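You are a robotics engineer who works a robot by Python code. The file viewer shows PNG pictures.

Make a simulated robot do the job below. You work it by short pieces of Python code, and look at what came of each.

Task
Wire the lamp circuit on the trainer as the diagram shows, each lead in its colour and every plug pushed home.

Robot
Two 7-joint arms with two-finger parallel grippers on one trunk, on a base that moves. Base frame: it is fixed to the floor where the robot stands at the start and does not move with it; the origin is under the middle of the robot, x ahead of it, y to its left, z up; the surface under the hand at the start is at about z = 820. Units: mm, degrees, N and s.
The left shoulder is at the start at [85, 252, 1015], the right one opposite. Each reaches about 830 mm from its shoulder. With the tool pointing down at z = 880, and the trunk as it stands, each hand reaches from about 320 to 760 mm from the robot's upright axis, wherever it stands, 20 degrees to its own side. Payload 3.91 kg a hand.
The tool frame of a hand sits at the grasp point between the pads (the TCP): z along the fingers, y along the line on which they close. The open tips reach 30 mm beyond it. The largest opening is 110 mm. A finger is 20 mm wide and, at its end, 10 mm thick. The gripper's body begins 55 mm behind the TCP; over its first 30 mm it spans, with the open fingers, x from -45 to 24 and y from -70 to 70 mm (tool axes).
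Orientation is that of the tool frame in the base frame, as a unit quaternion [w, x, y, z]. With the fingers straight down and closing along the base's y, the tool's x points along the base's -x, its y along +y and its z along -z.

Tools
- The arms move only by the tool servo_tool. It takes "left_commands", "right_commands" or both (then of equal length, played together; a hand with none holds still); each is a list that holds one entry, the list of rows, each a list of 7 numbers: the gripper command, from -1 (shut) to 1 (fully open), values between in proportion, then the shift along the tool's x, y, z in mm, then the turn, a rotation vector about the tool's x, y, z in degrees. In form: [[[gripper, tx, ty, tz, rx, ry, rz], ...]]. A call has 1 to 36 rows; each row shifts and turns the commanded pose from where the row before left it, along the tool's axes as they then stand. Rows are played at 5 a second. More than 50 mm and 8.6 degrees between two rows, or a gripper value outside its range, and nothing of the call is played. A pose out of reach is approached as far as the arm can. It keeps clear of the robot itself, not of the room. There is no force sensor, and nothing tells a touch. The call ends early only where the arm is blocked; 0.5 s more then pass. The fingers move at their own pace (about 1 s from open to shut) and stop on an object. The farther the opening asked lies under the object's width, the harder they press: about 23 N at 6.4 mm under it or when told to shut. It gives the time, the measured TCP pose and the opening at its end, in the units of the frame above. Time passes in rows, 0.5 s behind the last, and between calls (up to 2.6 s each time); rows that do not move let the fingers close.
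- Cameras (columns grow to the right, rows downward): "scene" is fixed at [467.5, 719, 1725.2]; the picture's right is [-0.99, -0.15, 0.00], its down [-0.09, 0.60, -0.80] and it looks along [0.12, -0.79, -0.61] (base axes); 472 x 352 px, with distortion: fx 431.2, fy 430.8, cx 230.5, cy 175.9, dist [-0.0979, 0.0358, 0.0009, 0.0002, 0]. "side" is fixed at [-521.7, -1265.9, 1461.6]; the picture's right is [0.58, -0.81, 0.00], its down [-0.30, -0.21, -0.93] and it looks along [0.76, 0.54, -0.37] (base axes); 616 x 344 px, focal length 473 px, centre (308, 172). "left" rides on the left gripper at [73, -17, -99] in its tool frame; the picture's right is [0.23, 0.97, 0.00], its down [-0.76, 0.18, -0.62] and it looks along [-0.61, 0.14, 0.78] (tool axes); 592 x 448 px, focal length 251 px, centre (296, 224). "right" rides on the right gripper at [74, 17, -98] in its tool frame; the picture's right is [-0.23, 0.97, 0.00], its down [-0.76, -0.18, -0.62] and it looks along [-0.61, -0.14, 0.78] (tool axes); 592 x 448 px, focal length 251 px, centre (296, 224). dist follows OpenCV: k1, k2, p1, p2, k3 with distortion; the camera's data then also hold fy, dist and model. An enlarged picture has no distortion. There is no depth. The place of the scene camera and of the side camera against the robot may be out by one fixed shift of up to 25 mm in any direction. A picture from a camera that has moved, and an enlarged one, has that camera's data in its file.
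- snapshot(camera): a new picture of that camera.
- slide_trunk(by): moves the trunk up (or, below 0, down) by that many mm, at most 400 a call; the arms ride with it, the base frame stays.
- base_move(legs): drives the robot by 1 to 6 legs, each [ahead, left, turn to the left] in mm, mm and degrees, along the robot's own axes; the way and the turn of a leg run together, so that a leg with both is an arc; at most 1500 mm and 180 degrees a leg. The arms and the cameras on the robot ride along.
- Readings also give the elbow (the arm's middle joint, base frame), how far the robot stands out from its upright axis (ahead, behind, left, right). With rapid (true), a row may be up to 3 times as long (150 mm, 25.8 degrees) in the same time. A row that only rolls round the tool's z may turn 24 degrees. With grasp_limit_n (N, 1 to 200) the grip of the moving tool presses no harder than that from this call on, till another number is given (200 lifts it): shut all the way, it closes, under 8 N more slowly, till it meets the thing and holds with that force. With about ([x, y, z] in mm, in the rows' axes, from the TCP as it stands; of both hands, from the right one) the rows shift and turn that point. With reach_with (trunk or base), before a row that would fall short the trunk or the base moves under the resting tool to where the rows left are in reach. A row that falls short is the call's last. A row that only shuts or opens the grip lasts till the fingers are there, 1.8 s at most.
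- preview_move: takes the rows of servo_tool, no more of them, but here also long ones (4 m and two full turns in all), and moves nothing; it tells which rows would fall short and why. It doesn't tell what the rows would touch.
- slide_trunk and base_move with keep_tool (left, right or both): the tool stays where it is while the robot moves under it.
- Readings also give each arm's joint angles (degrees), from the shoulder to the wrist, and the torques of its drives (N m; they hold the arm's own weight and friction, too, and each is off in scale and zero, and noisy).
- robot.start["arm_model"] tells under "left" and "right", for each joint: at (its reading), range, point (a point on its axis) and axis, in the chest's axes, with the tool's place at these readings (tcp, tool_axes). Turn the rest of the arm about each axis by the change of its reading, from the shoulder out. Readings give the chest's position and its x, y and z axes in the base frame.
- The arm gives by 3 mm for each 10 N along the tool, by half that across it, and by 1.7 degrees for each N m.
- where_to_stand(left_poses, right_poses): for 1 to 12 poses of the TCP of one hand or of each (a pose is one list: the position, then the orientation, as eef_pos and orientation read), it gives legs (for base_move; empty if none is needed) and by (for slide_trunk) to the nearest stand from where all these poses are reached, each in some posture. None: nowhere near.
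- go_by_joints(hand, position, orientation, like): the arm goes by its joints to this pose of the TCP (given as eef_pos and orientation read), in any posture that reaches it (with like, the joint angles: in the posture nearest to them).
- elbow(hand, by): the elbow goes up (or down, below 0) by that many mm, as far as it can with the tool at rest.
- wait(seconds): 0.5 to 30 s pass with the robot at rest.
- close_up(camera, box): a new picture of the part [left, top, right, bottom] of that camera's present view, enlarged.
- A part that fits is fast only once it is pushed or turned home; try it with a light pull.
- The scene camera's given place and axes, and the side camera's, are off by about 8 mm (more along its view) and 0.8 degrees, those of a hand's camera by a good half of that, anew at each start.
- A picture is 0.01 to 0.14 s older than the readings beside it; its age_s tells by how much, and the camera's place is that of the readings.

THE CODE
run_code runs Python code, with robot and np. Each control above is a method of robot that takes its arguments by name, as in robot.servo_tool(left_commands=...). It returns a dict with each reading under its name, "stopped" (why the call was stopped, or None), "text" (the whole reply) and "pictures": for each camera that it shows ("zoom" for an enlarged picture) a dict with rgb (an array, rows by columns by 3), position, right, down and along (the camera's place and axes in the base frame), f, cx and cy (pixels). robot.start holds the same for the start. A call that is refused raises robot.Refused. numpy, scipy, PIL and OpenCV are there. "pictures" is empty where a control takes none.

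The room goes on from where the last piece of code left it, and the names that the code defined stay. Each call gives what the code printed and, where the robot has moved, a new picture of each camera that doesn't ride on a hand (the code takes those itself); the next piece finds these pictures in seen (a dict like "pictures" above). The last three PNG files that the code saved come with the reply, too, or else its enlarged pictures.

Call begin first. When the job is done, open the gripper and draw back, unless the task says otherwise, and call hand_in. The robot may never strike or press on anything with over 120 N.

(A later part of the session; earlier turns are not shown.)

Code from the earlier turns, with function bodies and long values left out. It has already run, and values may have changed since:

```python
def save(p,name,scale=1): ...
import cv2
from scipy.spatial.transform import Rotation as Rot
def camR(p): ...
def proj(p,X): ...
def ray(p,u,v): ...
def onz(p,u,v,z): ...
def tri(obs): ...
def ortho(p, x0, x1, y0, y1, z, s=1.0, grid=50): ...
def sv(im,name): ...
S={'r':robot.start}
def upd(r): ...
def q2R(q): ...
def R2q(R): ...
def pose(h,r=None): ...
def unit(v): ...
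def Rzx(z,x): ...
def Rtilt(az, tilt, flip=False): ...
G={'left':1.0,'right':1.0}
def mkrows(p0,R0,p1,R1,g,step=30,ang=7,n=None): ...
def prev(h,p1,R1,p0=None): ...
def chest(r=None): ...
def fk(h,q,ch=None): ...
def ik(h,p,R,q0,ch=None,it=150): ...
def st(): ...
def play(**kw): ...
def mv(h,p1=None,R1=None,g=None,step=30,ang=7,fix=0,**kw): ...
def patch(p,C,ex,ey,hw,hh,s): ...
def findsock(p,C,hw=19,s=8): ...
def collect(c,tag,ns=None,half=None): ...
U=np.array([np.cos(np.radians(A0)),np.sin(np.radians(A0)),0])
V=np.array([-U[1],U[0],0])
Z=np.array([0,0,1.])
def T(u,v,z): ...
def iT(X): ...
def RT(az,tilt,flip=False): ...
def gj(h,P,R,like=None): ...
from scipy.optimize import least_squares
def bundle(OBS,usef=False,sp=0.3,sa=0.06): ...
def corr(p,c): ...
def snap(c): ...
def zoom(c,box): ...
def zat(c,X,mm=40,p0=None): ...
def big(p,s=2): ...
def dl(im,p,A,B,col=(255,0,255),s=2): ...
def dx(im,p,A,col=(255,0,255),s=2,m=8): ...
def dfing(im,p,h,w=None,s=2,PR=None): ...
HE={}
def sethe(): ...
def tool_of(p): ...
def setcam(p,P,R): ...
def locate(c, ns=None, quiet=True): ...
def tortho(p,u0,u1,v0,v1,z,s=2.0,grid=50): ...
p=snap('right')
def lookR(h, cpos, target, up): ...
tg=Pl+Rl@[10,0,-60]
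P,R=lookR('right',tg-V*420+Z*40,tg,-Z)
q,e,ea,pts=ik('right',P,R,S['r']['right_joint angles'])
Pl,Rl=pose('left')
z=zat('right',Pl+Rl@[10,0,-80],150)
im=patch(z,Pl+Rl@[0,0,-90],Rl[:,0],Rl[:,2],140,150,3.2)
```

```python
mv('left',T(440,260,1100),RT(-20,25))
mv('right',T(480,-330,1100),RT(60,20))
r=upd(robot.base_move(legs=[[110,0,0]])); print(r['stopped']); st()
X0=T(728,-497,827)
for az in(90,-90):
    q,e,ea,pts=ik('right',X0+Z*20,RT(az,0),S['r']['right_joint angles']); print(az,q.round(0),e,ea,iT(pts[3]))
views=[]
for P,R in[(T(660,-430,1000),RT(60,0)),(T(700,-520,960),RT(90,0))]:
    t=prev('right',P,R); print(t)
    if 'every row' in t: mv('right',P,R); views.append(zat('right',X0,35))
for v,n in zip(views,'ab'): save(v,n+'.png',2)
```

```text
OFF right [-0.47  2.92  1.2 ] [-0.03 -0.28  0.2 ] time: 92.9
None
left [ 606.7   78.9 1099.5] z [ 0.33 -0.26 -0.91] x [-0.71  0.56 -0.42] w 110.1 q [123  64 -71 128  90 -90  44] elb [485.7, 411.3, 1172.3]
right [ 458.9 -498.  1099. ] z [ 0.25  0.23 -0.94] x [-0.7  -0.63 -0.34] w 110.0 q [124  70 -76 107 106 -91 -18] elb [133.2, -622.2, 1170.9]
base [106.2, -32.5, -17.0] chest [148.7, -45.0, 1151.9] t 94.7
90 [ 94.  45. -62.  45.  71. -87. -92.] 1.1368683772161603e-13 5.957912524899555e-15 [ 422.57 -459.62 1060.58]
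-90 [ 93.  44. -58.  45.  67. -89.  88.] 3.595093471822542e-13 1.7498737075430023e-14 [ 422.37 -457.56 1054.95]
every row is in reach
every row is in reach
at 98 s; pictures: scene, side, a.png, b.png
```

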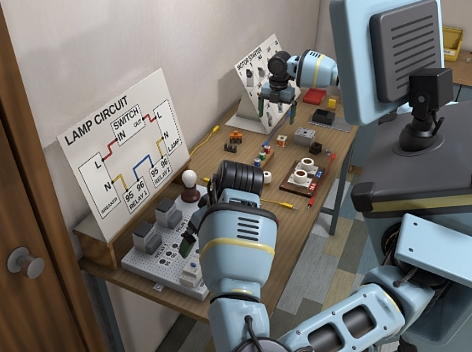

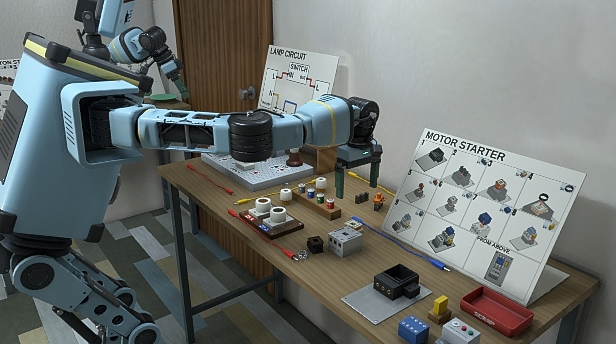

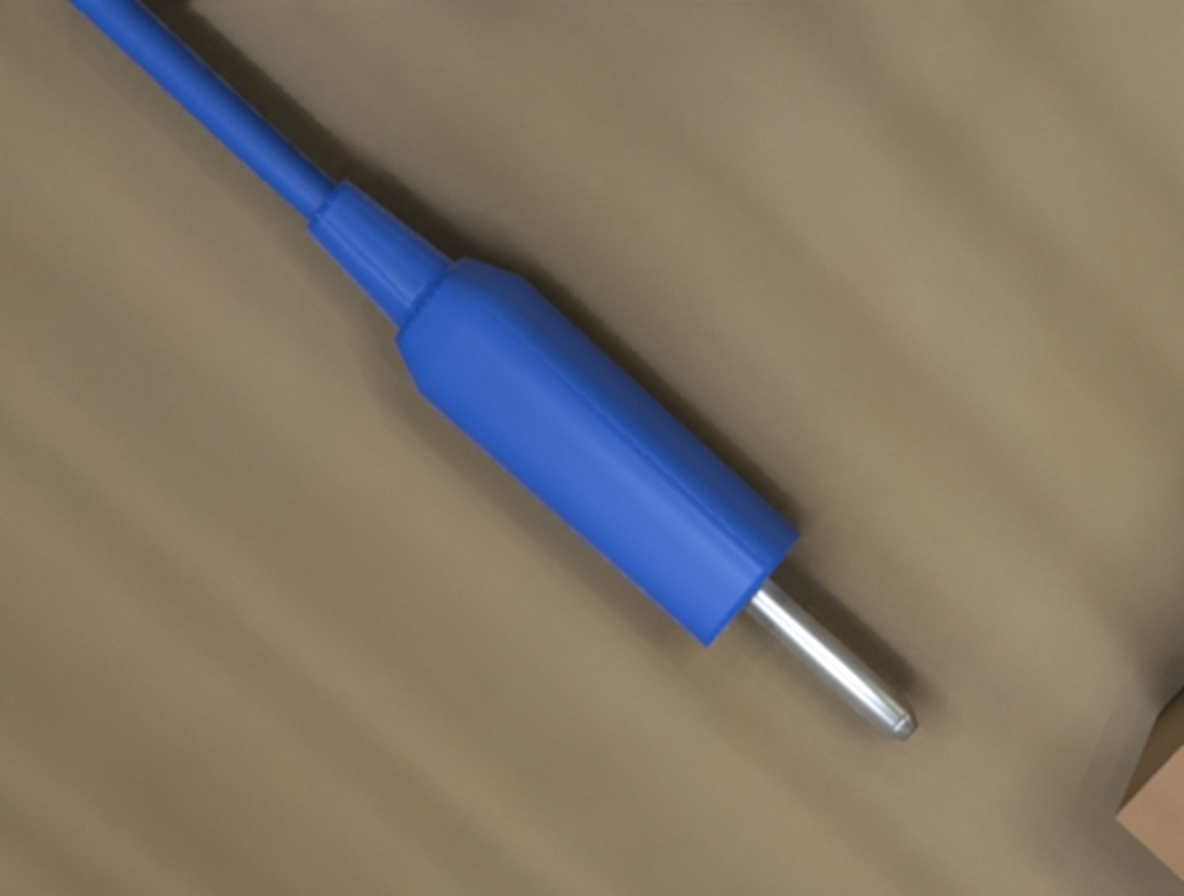

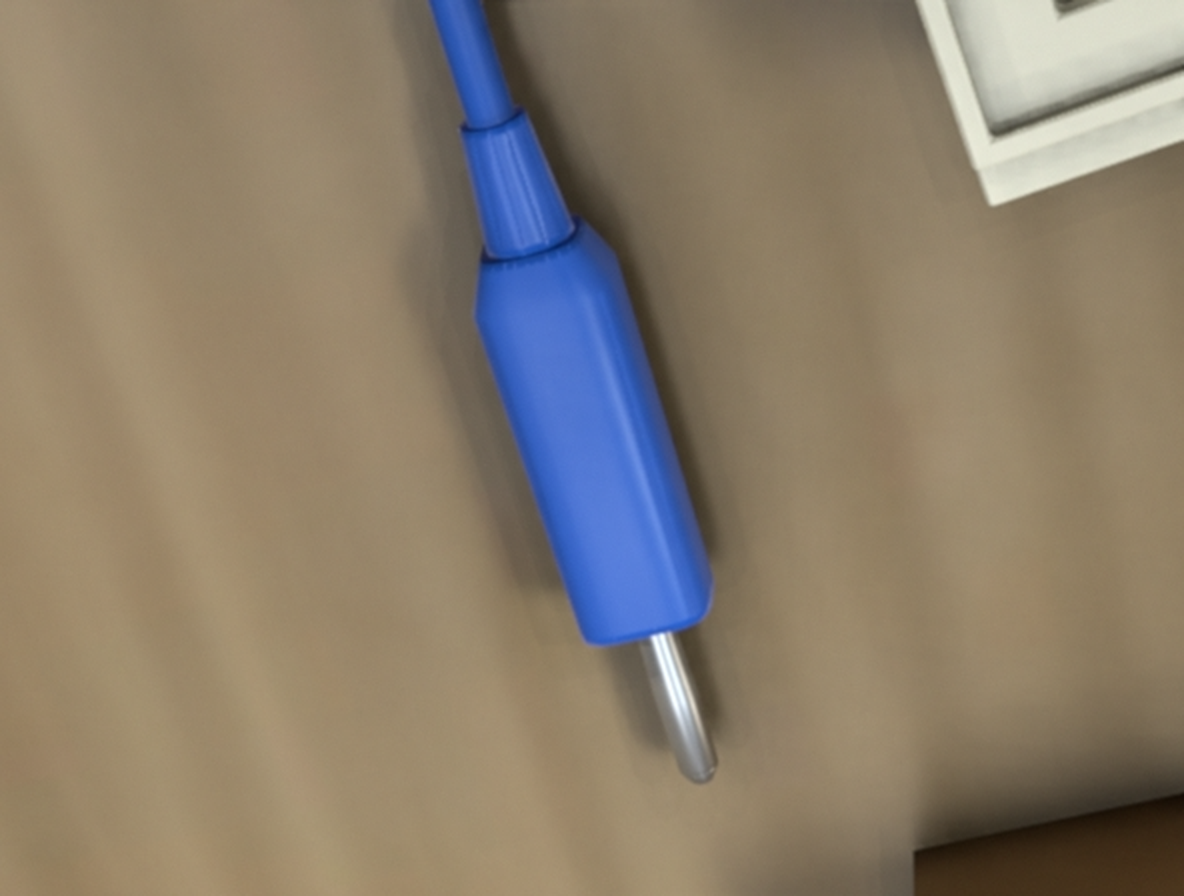

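```python
tip,e1=tri([(views[0],909/2,733/2),(views[1],702/2,772/2)]); rear,e2=tri([(views[0],327/2,201/2),(views[1],492/2,119/2)])
print(iT(tip),e1,iT(rear),e2,np.linalg.norm(tip-rear))
def score(rgb,col):
    a=cv2.GaussianBlur(np.asarray(rgb).astype(np.float32),(0,0),0.8); R_,G_,B_=a[...,0],a[...,1],a[...,2]; s=R_+G_+B_+30
    if col=='blue': return (B_-np.maximum(R_,G_))/s-0.10
    if col=='red': return (R_-np.maximum(B_,G_))/s-0.21
    if col=='yellow': return (np.minimum(R_,G_*1.15)-B_)/s-0.25
def contour(p,col,step=3):
    sc=score(p['rgb'],col); m=(sc>0).astype(np.uint8); m=cv2.morphologyEx(m,cv2.MORPH_CLOSE,np.ones((3,3),np.uint8))
    a=np.asarray(p['rgb']).astype(np.float32); gm=((a[...,1]>a[...,0]*1.15+2)&(a[...,1]>a[...,2]*1.02)&(m==0)).astype(np.uint8)
    gm=cv2.dilate(cv2.morphologyEx(gm,cv2.MORPH_OPEN,np.ones((3,3),np.uint8)),np.ones((13,13),np.uint8))
    cs,_=cv2.findContours(m,cv2.RETR_EXTERNAL,cv2.CHAIN_APPROX_NONE); H,W=m.shape; out=[]
    gy,gx=np.gradient(cv2.GaussianBlur(m.astype(np.float32),(0,0),1.5))
    for c in cs:
        if len(c)<40: continue
        c=c[::step,0,:]; k=(c[:,0]>1)&(c[:,0]<W-2)&(c[:,1]>1)&(c[:,1]<H-2); c=c[k]; c=c[gm[c[:,1],c[:,0]]==0]
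        n=-np.stack([gx[c[:,1],c[:,0]],gy[c[:,1],c[:,0]]],1); n/=np.linalg.norm(n,axis=1,keepdims=True)+1e-9
        out.append(c+0.5+0.45*n)
    return np.vstack(out) if out else np.zeros((0,2))
# shape: a,b half widths, corner radius, L1 end of straight body, L2 end of taper, k taper scale, L3 end of relief, r1,r2 relief radii, pin length
SH=np.array([6,6,2.5,30,34,0.72,44,3.8,2.8,17.])
def ring(a,b,rc,s,n=6):
    t=np.linspace(0,np.pi/2,n); o=[]
    for k,(sx,sy) in enumerate([(1,1),(-1,1),(-1,-1),(1,-1)]):
        o.append(np.stack([sx*(a-rc)+rc*np.cos(t+k*np.pi/2),sy*(b-rc)+rc*np.sin(t+k*np.pi/2),np.full(n,s)],1))
    return np.vstack(o)
def pieces(sh):
    a,b,rc,L1,L2,k,L3,r1,r2,Lp=sh
    return [np.vstack([ring(a-.5,b-.5,rc-.5,0),ring(a,b,rc,-.5),ring(a,b,rc,-L1),ring(a*k,b*k,rc*k,-L2)]),np.vstack([ring(r1,r1,r1,-L2+.5),ring(r2,r2,r2,-L3)]),np.vstack([ring(2,2,2,-L3+1),ring(2,2,2,-L3-6)]),
            np.vstack([ring(1.8,1.8,1.8,0),ring(2.05,2.05,2.05,Lp*.5),ring(1.7,1.7,1.7,Lp-1),ring(.9,.9,.9,Lp)])]
def hull(uv):
    i=cv2.convexHull(uv.astype(np.float32),returnPoints=False)[:,0]; return uv[i]
def sdist(Hh,pts):
    A=Hh;B=np.roll(Hh,-1,0);E=B-A;L2=(E**2).sum(1)+1e-12; D=pts[:,None,:]-A[None]
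    t=np.clip((D*E).sum(2)/L2,0,1); d=np.linalg.norm(D-t[...,None]*E,axis=2).min(1)
    cr=E[None,:,0]*D[...,1]-E[None,:,1]*D[...,0]; ins=(cr>=-1e-9).all(1)|(cr<=1e-9).all(1)
    return np.where(ins,-d,d)
def plugres(p,pts,F,Rp,sh):
    ds=[]
    for pc in pieces(sh)[:3]:
        uv,d=proj(p,F+pc@Rp.T); ds.append(sdist(hull(uv),pts))
    return np.min(ds,0)*proj(p,F-Rp[:,2]*15)[1][0]/p['f']
def fitplug(vs,col,F,Rp,shape=False,gates=(8,3,1),tips=None,prior=None,ver=True):
    # F: centre of the body's front face; Rp[:,2]: pin direction
    global SH
    cs=[contour(p,col) for p in vs]; sh=SH.copy()
    for gate in gates:
        sel=[]
        for p,c in zip(vs,cs):
            if len(c)==0: sel.append(c); continue
            r=plugres(p,c,F,Rp,sh); a_,b_=proj(p,[F-Rp[:,2]*(sh[6]+3),F])[0]
            k=np.abs(r)<gate
            if np.linalg.norm(b_-a_)>40: k&=((c-a_)@(b_-a_)>0)
            sel.append(c[k])
        def get(x):
            s=sh.copy()
            if shape: s[:9]+=x[6:]
            return F+x[:3],Rp@Rot.from_rotvec(x[3:6]/30).as_matrix(),s
        def res(x):
            F_,R_,s=get(x); o=[plugres(p,c,F_,R_,s) for p,c in zip(vs,sel) if len(c)]
            for p,u,v in tips or []:
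                uv,d=proj(p,F_+R_[:,2]*s[9]); o.append((uv[0]-[u,v])*d[0]/p['f']*3)
            if prior: o.append(prior(F_,R_))
            return np.concatenate(o+[x*0.02])
        s=least_squares(res,np.zeros(15 if shape else 6),loss='soft_l1' if gate>2 else 'cauchy',f_scale=max(0.15,gate/8),diff_step=None,x_scale=1.0,max_nfev=40)
        F,Rp,sh=get(s.x)
    rr=[plugres(p,c,F,Rp,sh) for p,c in zip(vs,sel) if len(c)]
    if ver: print('fit n',[len(c) for c in sel],'med',[round(float(np.median(np.abs(r))),3) for r in rr])
    if shape: print('shape',sh); SH=sh
    return F,Rp
def dplug(p,F,Rp,s=2,im=None,col=(0,255,0)):
    im=big(p,s) if im is None else im
    for pc in pieces(SH):
        uv,d=proj(p,F+pc@Rp.T); cv2.polylines(im,[np.round((hull(uv)*s-.5)*16).astype(np.int32)],True,col,1,cv2.LINE_AA,4)
    return im
a=unit(tip-rear); SH[9]=17; F,Rp=fitplug(views,'blue',tip-a*17,Rzx(a,Z),shape=True)
print(iT(F),iT(Rp[:,2]),iT(Rp[:,0]),(tip-F)@Rp)
sv(dplug(views[0],F,Rp),'a.png'); sv(dplug(views[1],F,Rp),'b.png')
```

```text
[ 728.24 -462.55  824.47] [0.6341090862413016, 0.634109086241302] [ 727.95 -524.44  825.27] [0.23341730832538288, 0.23341730832534663] 61.89533402433194
fit n [185, 197] med [0.074, 0.068]
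shape [ 3.83  5.76  0.5  29.83 33.5   0.87 43.73  3.82  2.83 17.  ]
[ 727.43 -480.2   827.37] [ 0.01  1.   -0.04] [0.01 0.04 1.  ] [-2.21  0.65 17.76]
at 98 s; pictures: a.png, b.png
```

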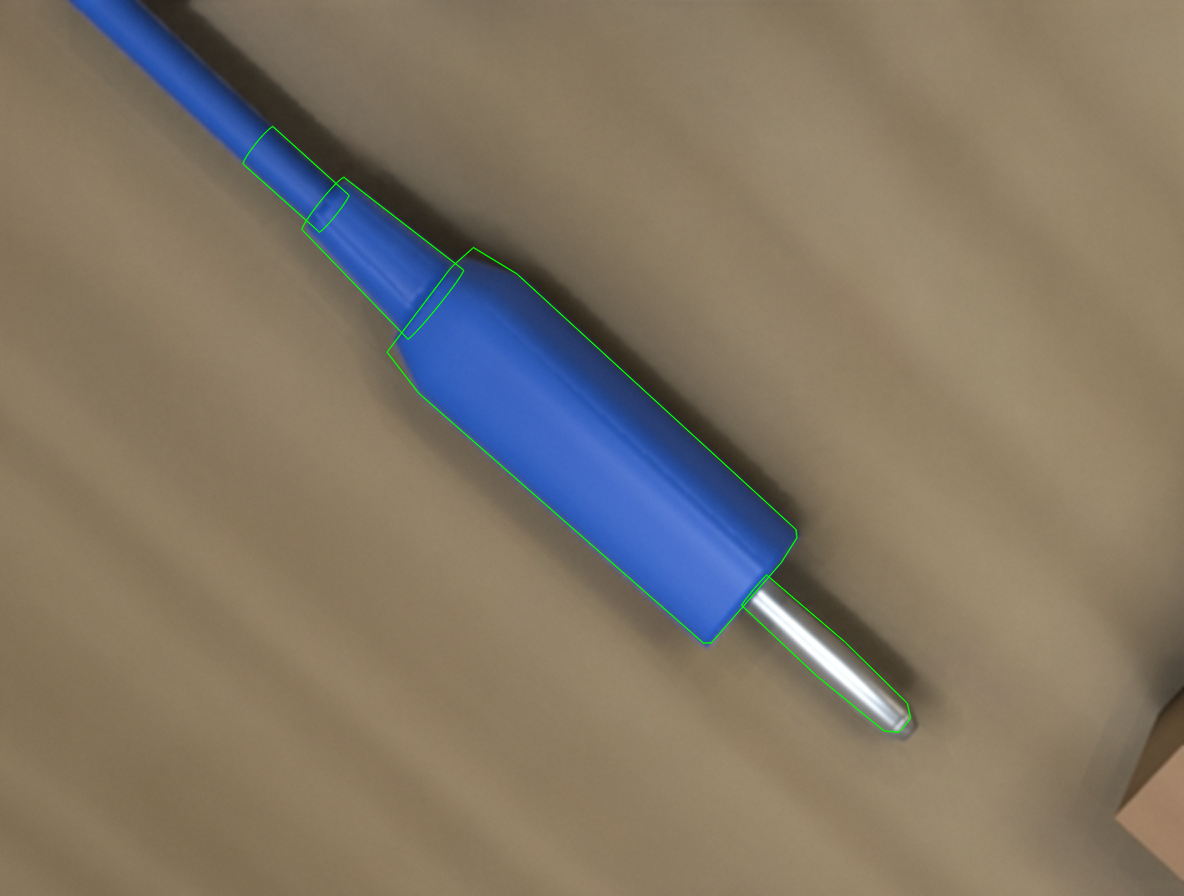

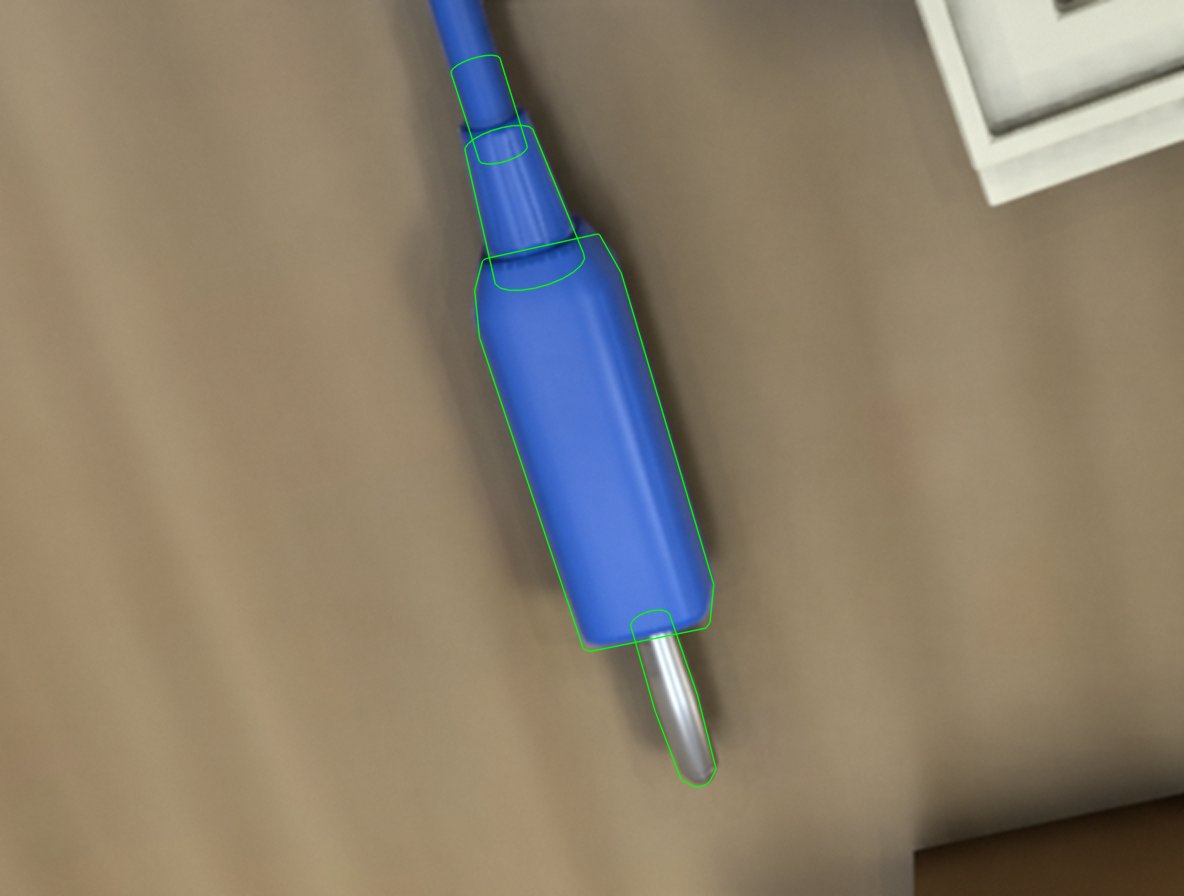

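```python
def fitplug(vs,col,F,Rp,shape=False,gates=(8,3,1),tips=None,prior=None,ver=True,sv_=0.8):
    global SH
    cs=[contour(p,col) for p in vs]; sh=SH.copy(); nv=len(vs); off=np.zeros((nv,3))
    sig=[(0.05 if p.get('nloc',0)>=3 or nv==1 else sv_) if p['cam'] in HE else 4 for p in vs]
    for gate in gates:
        sel=[]
        for i,(p,c) in enumerate(zip(vs,cs)):
            if len(c)==0: sel.append(c); continue
            r=plugres(p,c,F+off[i],Rp,sh); a_,b_=proj(p,[F+off[i]-Rp[:,2]*(sh[6]+3),F+off[i]])[0]
            k=np.abs(r)<gate
            if np.linalg.norm(b_-a_)>40: k&=((c-a_)@(b_-a_)>0)
            sel.append(c[k])
        def get(x):
            s=sh.copy()
            if shape: s[1:9]+=x[6+3*nv:]; s[0]=s[1]
            return F+x[:3],Rp@Rot.from_rotvec(x[3:6]/30).as_matrix(),s,off+x[6:6+3*nv].reshape(nv,3)
        def res(x):
            F_,R_,s,of=get(x); o=[plugres(p,c,F_+of[i],R_,s) for i,(p,c) in enumerate(zip(vs,sel)) if len(c)]
            for i,u,v in tips or []:
                uv,d=proj(vs[i],F_+of[i]+R_[:,2]*s[9]); o.append((uv[0]-[u,v])*d[0]/vs[i]['f']*3)
            o=np.concatenate(o+[np.zeros(1)]); c0=max(0.12,gate/6); o=np.sign(o)*c0*np.sqrt(np.log1p((o/c0)**2))
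            return np.concatenate([o,(of/np.array(sig)[:,None]).ravel()*0.25,x*0.02]+([prior(F_,R_)] if prior else []))
        s=least_squares(res,np.zeros(6+3*nv+(8 if shape else 0)),max_nfev=30)
        F,Rp,sh,off=get(s.x)
    rr=[plugres(p,c,F+off[i],Rp,sh) for i,(p,c) in enumerate(zip(vs,sel)) if len(c)]
    for i,p in enumerate(vs): p['off']=off[i]
    if ver: print('fit n',[len(c) for c in sel],'med',[round(float(np.median(np.abs(r))),3) for r in rr],'off',off.round(1).tolist())
    if shape: print('shape',sh); SH=sh
    return F,Rp
def dplug(p,F,Rp,s=2,im=None,col=(0,255,0)):
    im=big(p,s) if im is None else im
    for pc in pieces(SH):
        uv,d=proj(p,F+p.get('off',0)+pc@Rp.T); cv2.polylines(im,[np.round((hull(uv)*s-.5)*16).astype(np.int32)],True,col,1,cv2.LINE_AA,4)
    return im
mv('right',T(750,-505,930),RT(90,0)); views.append(zat('right',X0,35))
SH=np.array([5.6,5.6,2.5,30,34,0.72,44,3.8,2.8,18.])
F,Rp=fitplug(views,'blue',tip-a*18,Rzx(a,Z),shape=True)
print(iT(F),iT(Rp[:,2]),iT(Rp[:,0]),(tip-F)@Rp)
sv(np.hstack([dplug(v,F,Rp,1.3) for v in views[:2]]),'a.png'); sv(dplug(views[2],F,Rp),'b.png')
```

```text
fit n [182, 204, 224] med [0.037, 0.045, 0.051] off [[0.3, -0.1, 0.1], [-0.7, -0.1, 0.4], [0.4, 0.2, -0.5]]
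shape [ 5.93  5.93  3.13 30.06 34.17  0.7  44.18  3.84  2.72 18.  ]
[ 728.3  -479.98  824.95] [-0.  1. -0.] [-0.01  0.    1.  ] [-0.46 -0.03 17.43]
at 99 s; pictures: scene, side, a.png, b.png
```

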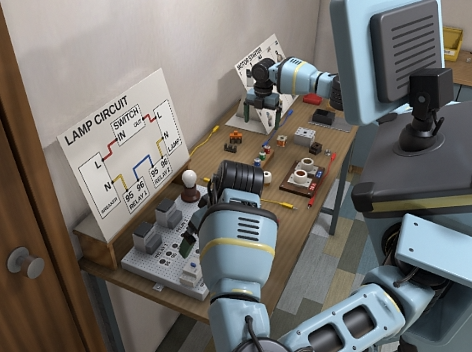

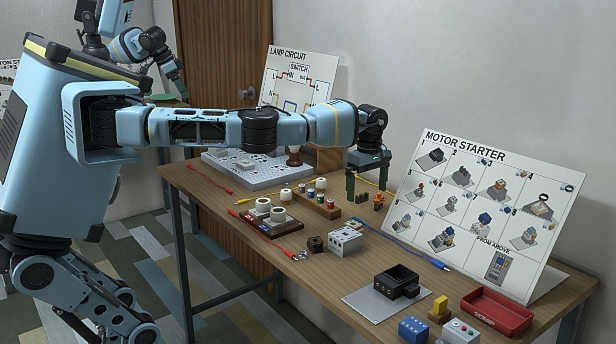

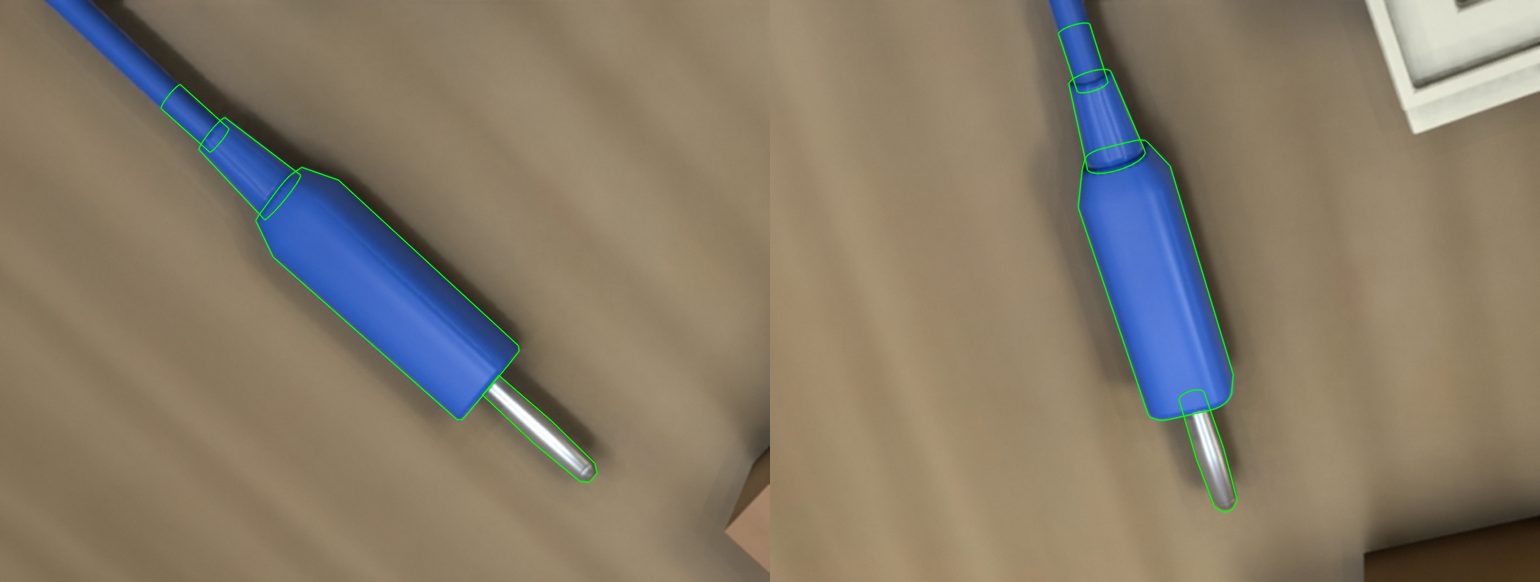

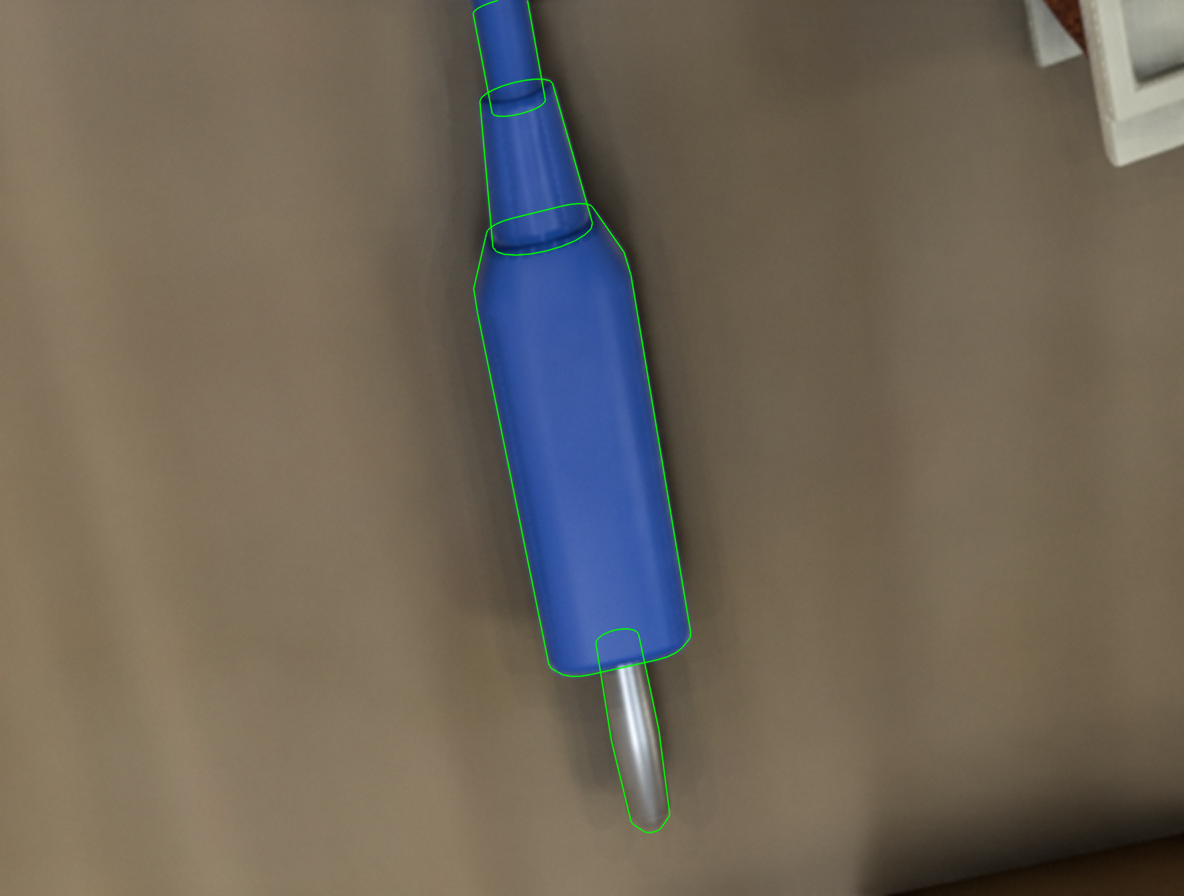

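```python
SH[9]=17.8
def gw(w): return w/55-1
def grip(h,g,n=1,**kw):
    G[h]=g; return play(**{h+'_commands':[[[float(g),0,0,0,0,0,0]]*n]},**kw)
def best(h):
    p=snap(h); P,R=tool_of(p); P2,R2=pose(h)
    return P*0.6+P2*0.4, Rot.from_matrix([R,R2]).mean([.6,.4]).as_matrix()
grip('right',gw(34))
Rg=Rzx(-Z,-Rp[:,2]); Cg=F-Rp[:,2]*15
mv('right',Cg+Z*75,Rg)
def seeplug(h,col,F,Rp,mm=35,**kw):
    z=zat(h,F-Rp[:,2]*13,mm); F2,R2=fitplug([z],col,F,Rp,**kw); return z,F2,R2
z,F2,R2=seeplug('right','blue',F,Rp); P,R=tool_of(z); print('plug centre in tool',R.T@(F2-R2[:,2]*15-P),R.T@R2[:,2],iT(F2))
d=F2-R2[:,2]*15-P; d[2]=0
mv('right',pose('right')[0]+d-Z*35,step=15)
z,F2,R2=seeplug('right','blue',F2,R2); P,R=tool_of(z); print('plug centre in tool',R.T@(F2-R2[:,2]*15-P),R.T@R2[:,2],iT(F2))
im=dplug(z,F2,R2); dfing(im,z,'right',PR=(P,R)); sv(im,'a.png'); st()
```

```text
fit n [231] med [0.045] off [[-0.0, -0.0, 0.0]]
plug centre in tool [-1.27  0.06 74.02] [-1.    0.   -0.02] [ 729.94 -479.53  826.47]
fit n [222] med [0.077] off [[0.0, 0.0, -0.0]]
plug centre in tool [ 1.5   0.41 39.31] [-1.    0.   -0.02] [ 728.12 -479.39  825.38]
left [ 607.2   79.2 1099.3] z [ 0.33 -0.26 -0.91] x [-0.71  0.56 -0.42] w 110.1 q [123  64 -71 128  91 -90  44] elb [487.4, 414.3, 1165.7]
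right [ 541.1 -694.2  864.7] z [ 0.  0. -1.] x [-0.31 -0.95 -0.  ] w 33.5 q [106  48 -88  48  89 -82 -89] elb [259.1, -579.3, 1099.7]
base [106.4, -32.6, -17.0] chest [148.3, -45.7, 1150.7] t 102.4
at 102 s; pictures: scene, side, a.png
```

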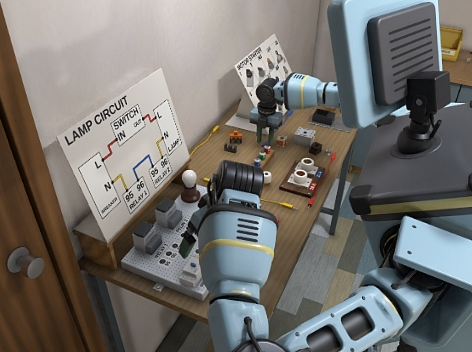

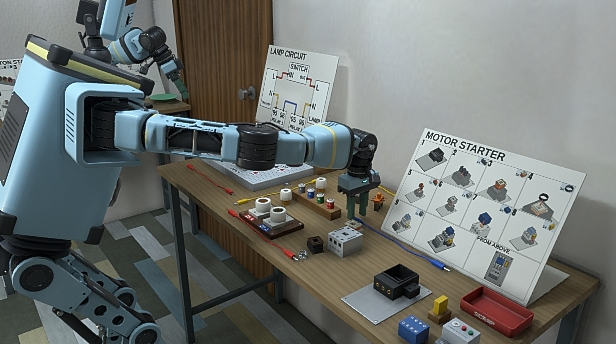

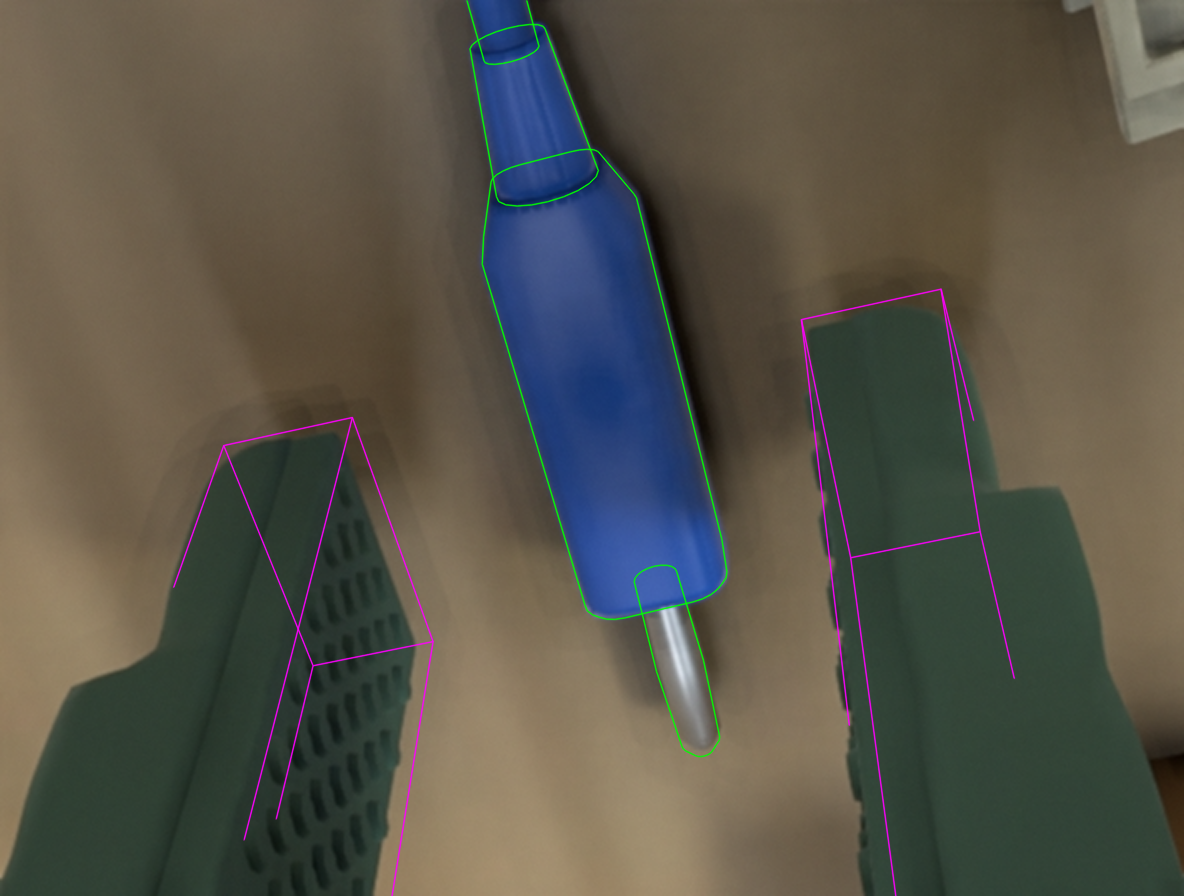

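```python
def rel(h,dw,step=15,g=None,Rw=None,**kw):
    # relative move in base axes
    P,R=pose(h)
    if g is not None: G[h]=g
    return play(**{h+'_commands':[mkrows(P,R,P+np.asarray(dw,float),R if Rw is None else Rw@R,G[h],step)]},**kw)
rel('right',R@[1.0,0.4,13.0],step=7)
grip('right',-1); print(S['r']['right_gripper_width'])
rel('right',Z*60,step=15)
P,R=best('right'); z,F2,R2=seeplug('right','blue',P+R@[-15,0,26],R@Rzx([-1,0,0],[0,0,1])); P,R=tool_of(z); print('plug centre in tool',R.T@(F2-R2[:,2]*15-P),R.T@R2[:,2])
sv(dplug(z,F2,R2),'a.png'); save(zoom('side',[300,150,480,290]),'b.png',2)
```

```text
10.8
fit n [107] med [0.055] off [[-0.0, 0.0, 0.0]]
plug centre in tool [-3.31 -1.36 30.54] [-0.99  0.02 -0.11]
at 105 s; pictures: scene, side, a.png, b.png
```

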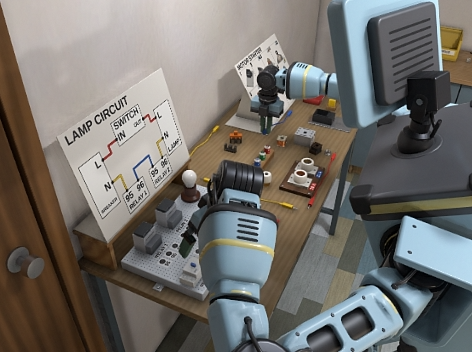

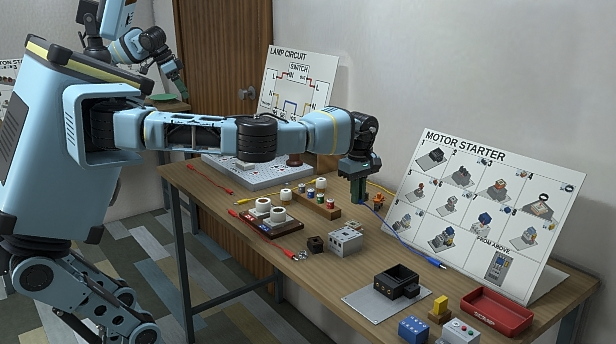

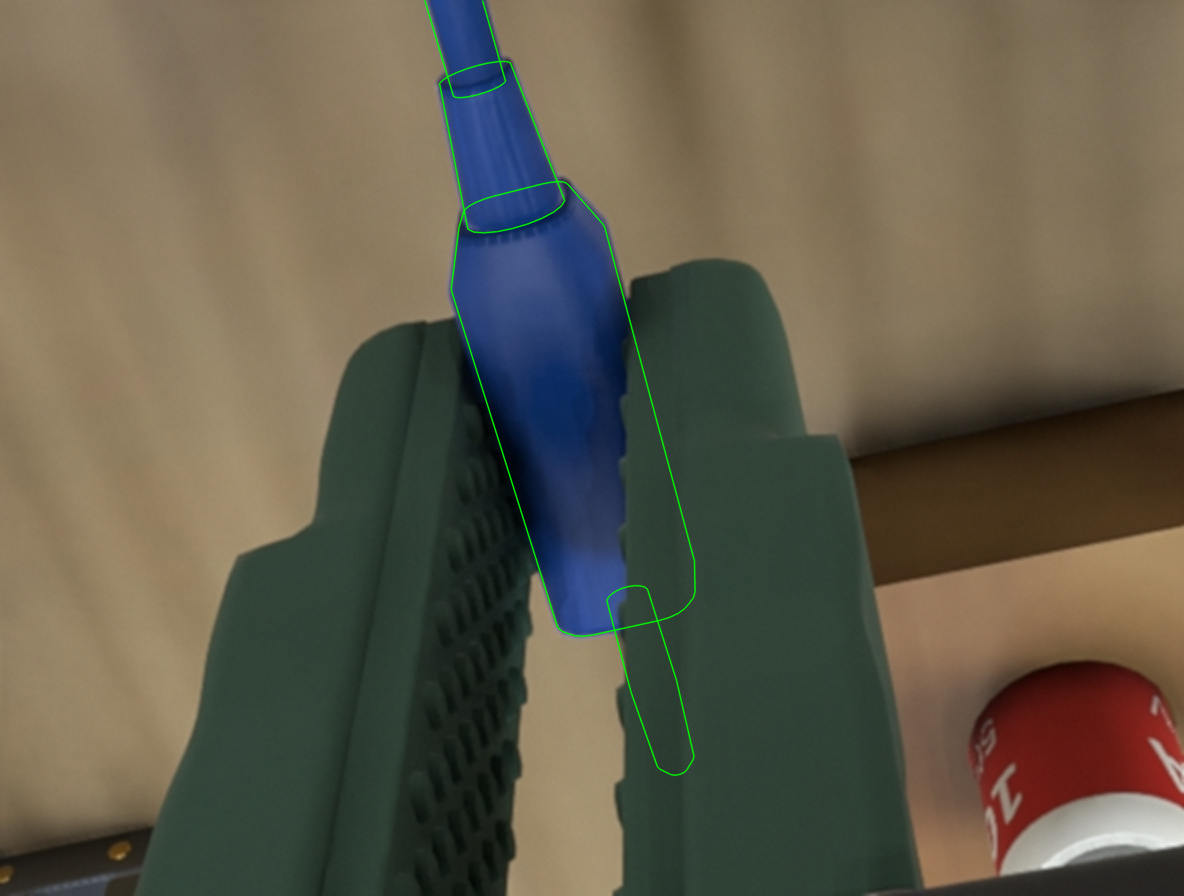

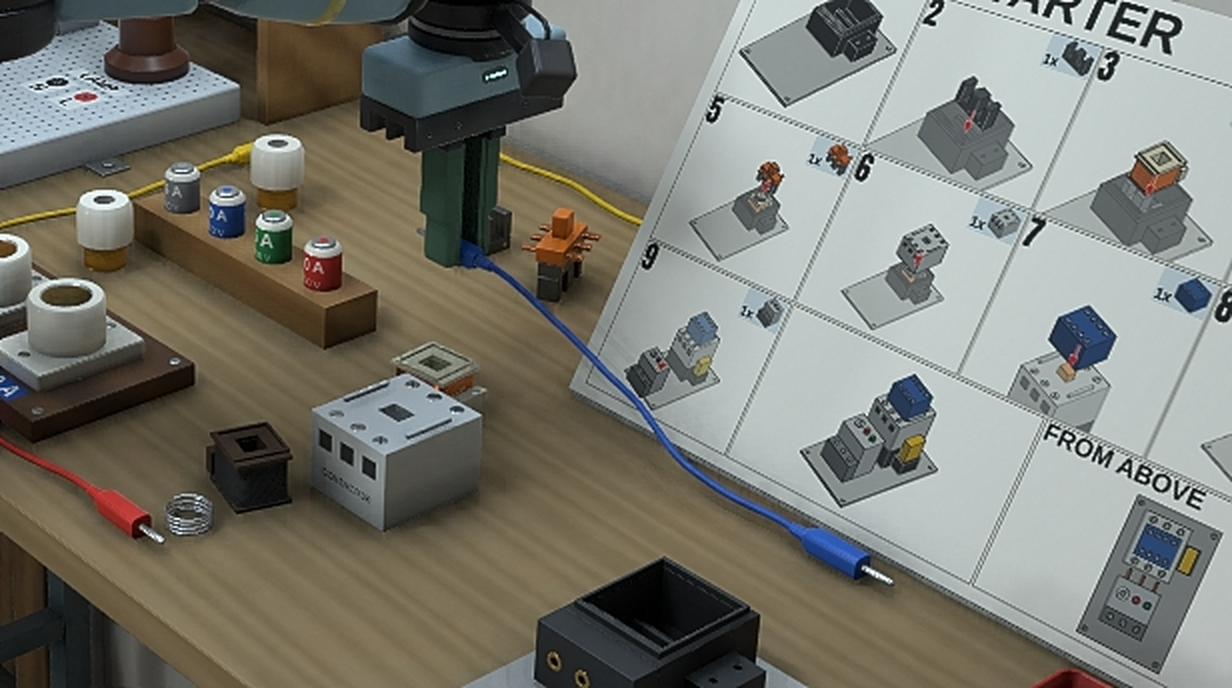

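```python
def Rax(ax,deg): return Rot.from_rotvec(unit(ax)*np.radians(deg)).as_matrix()
gp=np.array([0,0,26.])
R1=Rax(V,-30)@Rg; R2_=Rax(V,-60)@Rg
print(iT(R1[:,2]))
wp=[(T(728,-520,1020),R1),(T(728,-520,1200),R2_)]
q=S['r']['right_joint angles']
for X,Rr in wp:
    q,e,ea,pts=ik('right',X-Rr@gp,Rr,q); print(q.round(0),e,iT(pts[3]))
for X,Rr in wp:
    t=prev('right',X-Rr@gp,Rr); print(t)
    if 'every row' not in t: break
    mv('right',X-Rr@gp,Rr,step=14,ang=5)
st(); save(zoom('side',[280,60,500,290]),'b.png',2)
```

```text
[ 0.5  -0.   -0.87]
[ 98.  68. -53.  82.  74. -80. -80.] 3.595093471822542e-13 [ 327.57 -546.38 1112.03]
[ 98.  74. -37.  93.  71. -68. -76.] 2.5421149729252077e-13 [ 292.8  -562.73 1129.55]
every row is in reach
every row is in reach
left [ 607.4   78.8 1100.1] z [ 0.33 -0.26 -0.91] x [-0.72  0.56 -0.42] w 110.1 q [122  64 -71 128  90 -89  44] elb [484.3, 416.2, 1174.5]
right [ 510.7 -712.3 1212.9] z [ 0.82 -0.27 -0.5 ] x [-0.31 -0.95  0.  ] w 10.8 q [123  79 -70  94  76 -60 -73] elb [82.1, -623.7, 1167.5]
base [106.4, -32.6, -17.0] chest [147.8, -44.8, 1154.8] t 111.2
at 111 s; pictures: scene, side, b.png
```

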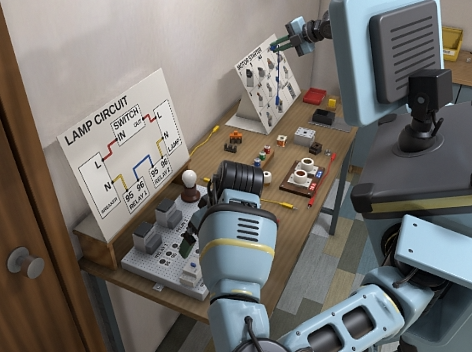

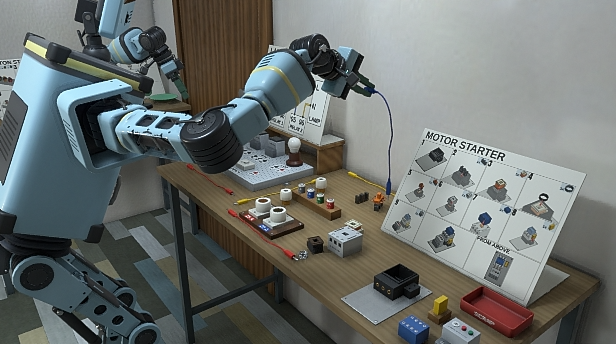

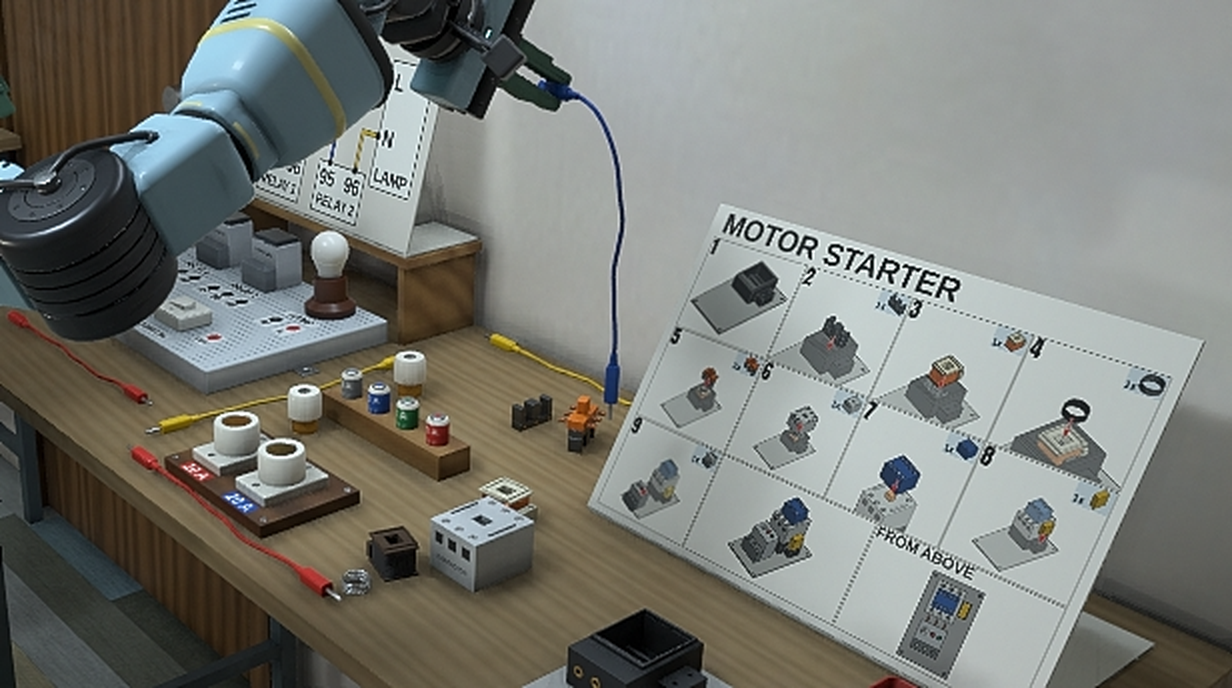

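```python
mv('left',T(560,260,1030),RT(-45,30))
X=T(660,-420,1260); Rr=RT(10,75); print(prev('right',X-Rr@gp,Rr)); mv('right',X-Rr@gp,Rr,step=15,ang=6)
X=T(620,20,1270); Rr=RT(50,80); t=prev('right',X-Rr@gp,Rr); print(t)
if 'every row' in t: mv('right',X-Rr@gp,Rr,step=15,ang=4)
upd(robot.wait(seconds=3)); st()
p=snap('left'); save(p,'a.png',2)
```

```text
every row is in reach
every row is in reach
OFF right [-3.38 -2.14 -0.79] [ 0.24 -0.38  0.46] time: 123.1
left [ 611.3   76.2 1030.8] z [ 0.23 -0.45 -0.86] x [-0.39  0.77 -0.5 ] w 110.1 q [110  71 -73 128  89 -70  12] elb [456.4, 442.1, 1138.0]
right [ 577.7 -184.  1275.2] z [ 0.83  0.52 -0.18] x [-0.15 -0.09 -0.98] w 10.8 q [122  37 -64 121  55 -51  51] elb [306.7, -543.1, 1184.1]
base [106.4, -32.6, -17.0] chest [148.8, -44.9, 1153.1] t 126.4
at 126 s; pictures: scene, side, a.png
```

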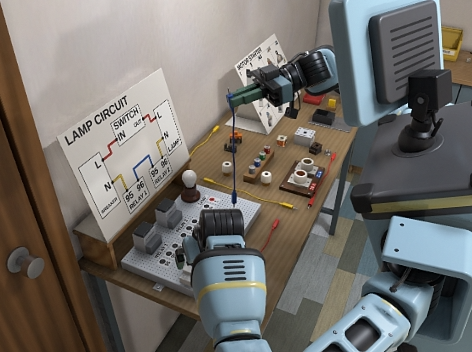

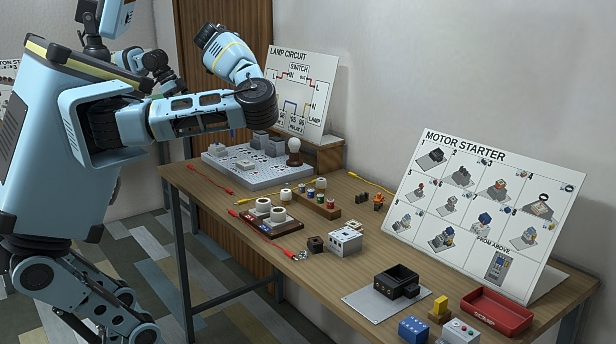

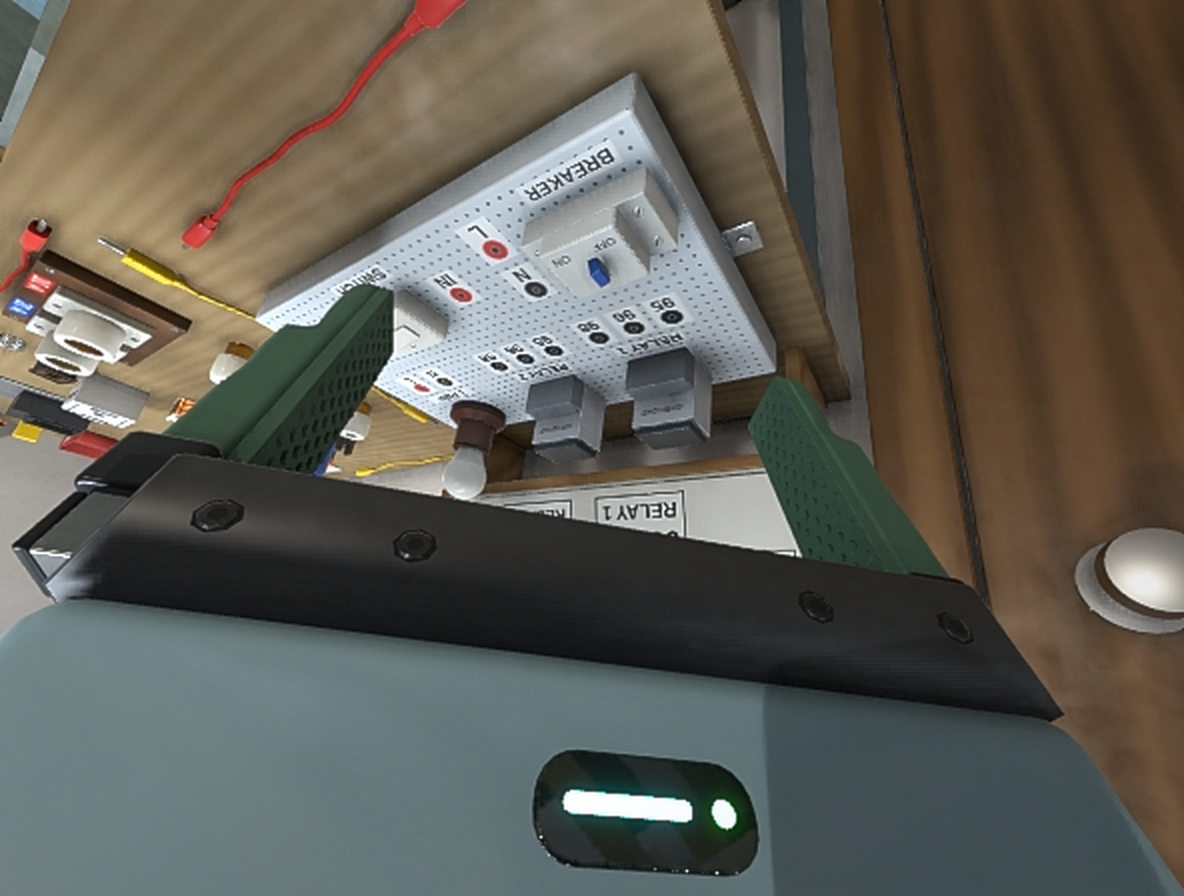

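```python
def dirz(az): return U*np.cos(np.radians(az))+V*np.sin(np.radians(az))
P,R=best('right'); Xh=P+R@gp-Z*299
AZ=-55; Rl=RT(AZ,32)
t=prev('left',Xh-Rl@[0,0,20]-dirz(AZ)*70,Rl); print(t)
mv('left',Xh-Rl@[0,0,20]-dirz(AZ)*70,Rl,g=gw(60),step=20)
ims=[]
for i in range(3):
    z=zat('left',Xh,60); ims.append(z['rgb']); upd(robot.wait(seconds=0.6))
sv(np.hstack(ims).astype(np.uint8),'a.png')
zs=zat('scene',Xh,60); save(zs,'b.png',2); st()
```

```text
every row is in reach
OFF left [0.38 1.58 2.36] [-0.21 -0.04  0.16] time: 128.6
left [575.2 -95.4 985.5] z [ 0.15 -0.5  -0.85] x [-0.24  0.82 -0.52] w 60.2 q [108  42 -79 123  74 -69  25] elb [550.5, 306.6, 1106.4]
right [ 577.8 -184.  1275.2] z [ 0.83  0.52 -0.18] x [-0.15 -0.09 -0.98] w 10.8 q [122  37 -64 121  55 -51  51] elb [306.7, -543.1, 1181.3]
base [106.4, -32.6, -17.0] chest [148.5, -45.3, 1151.9] t 130.4
at 130 s; pictures: scene, side, a.png, b.png
```

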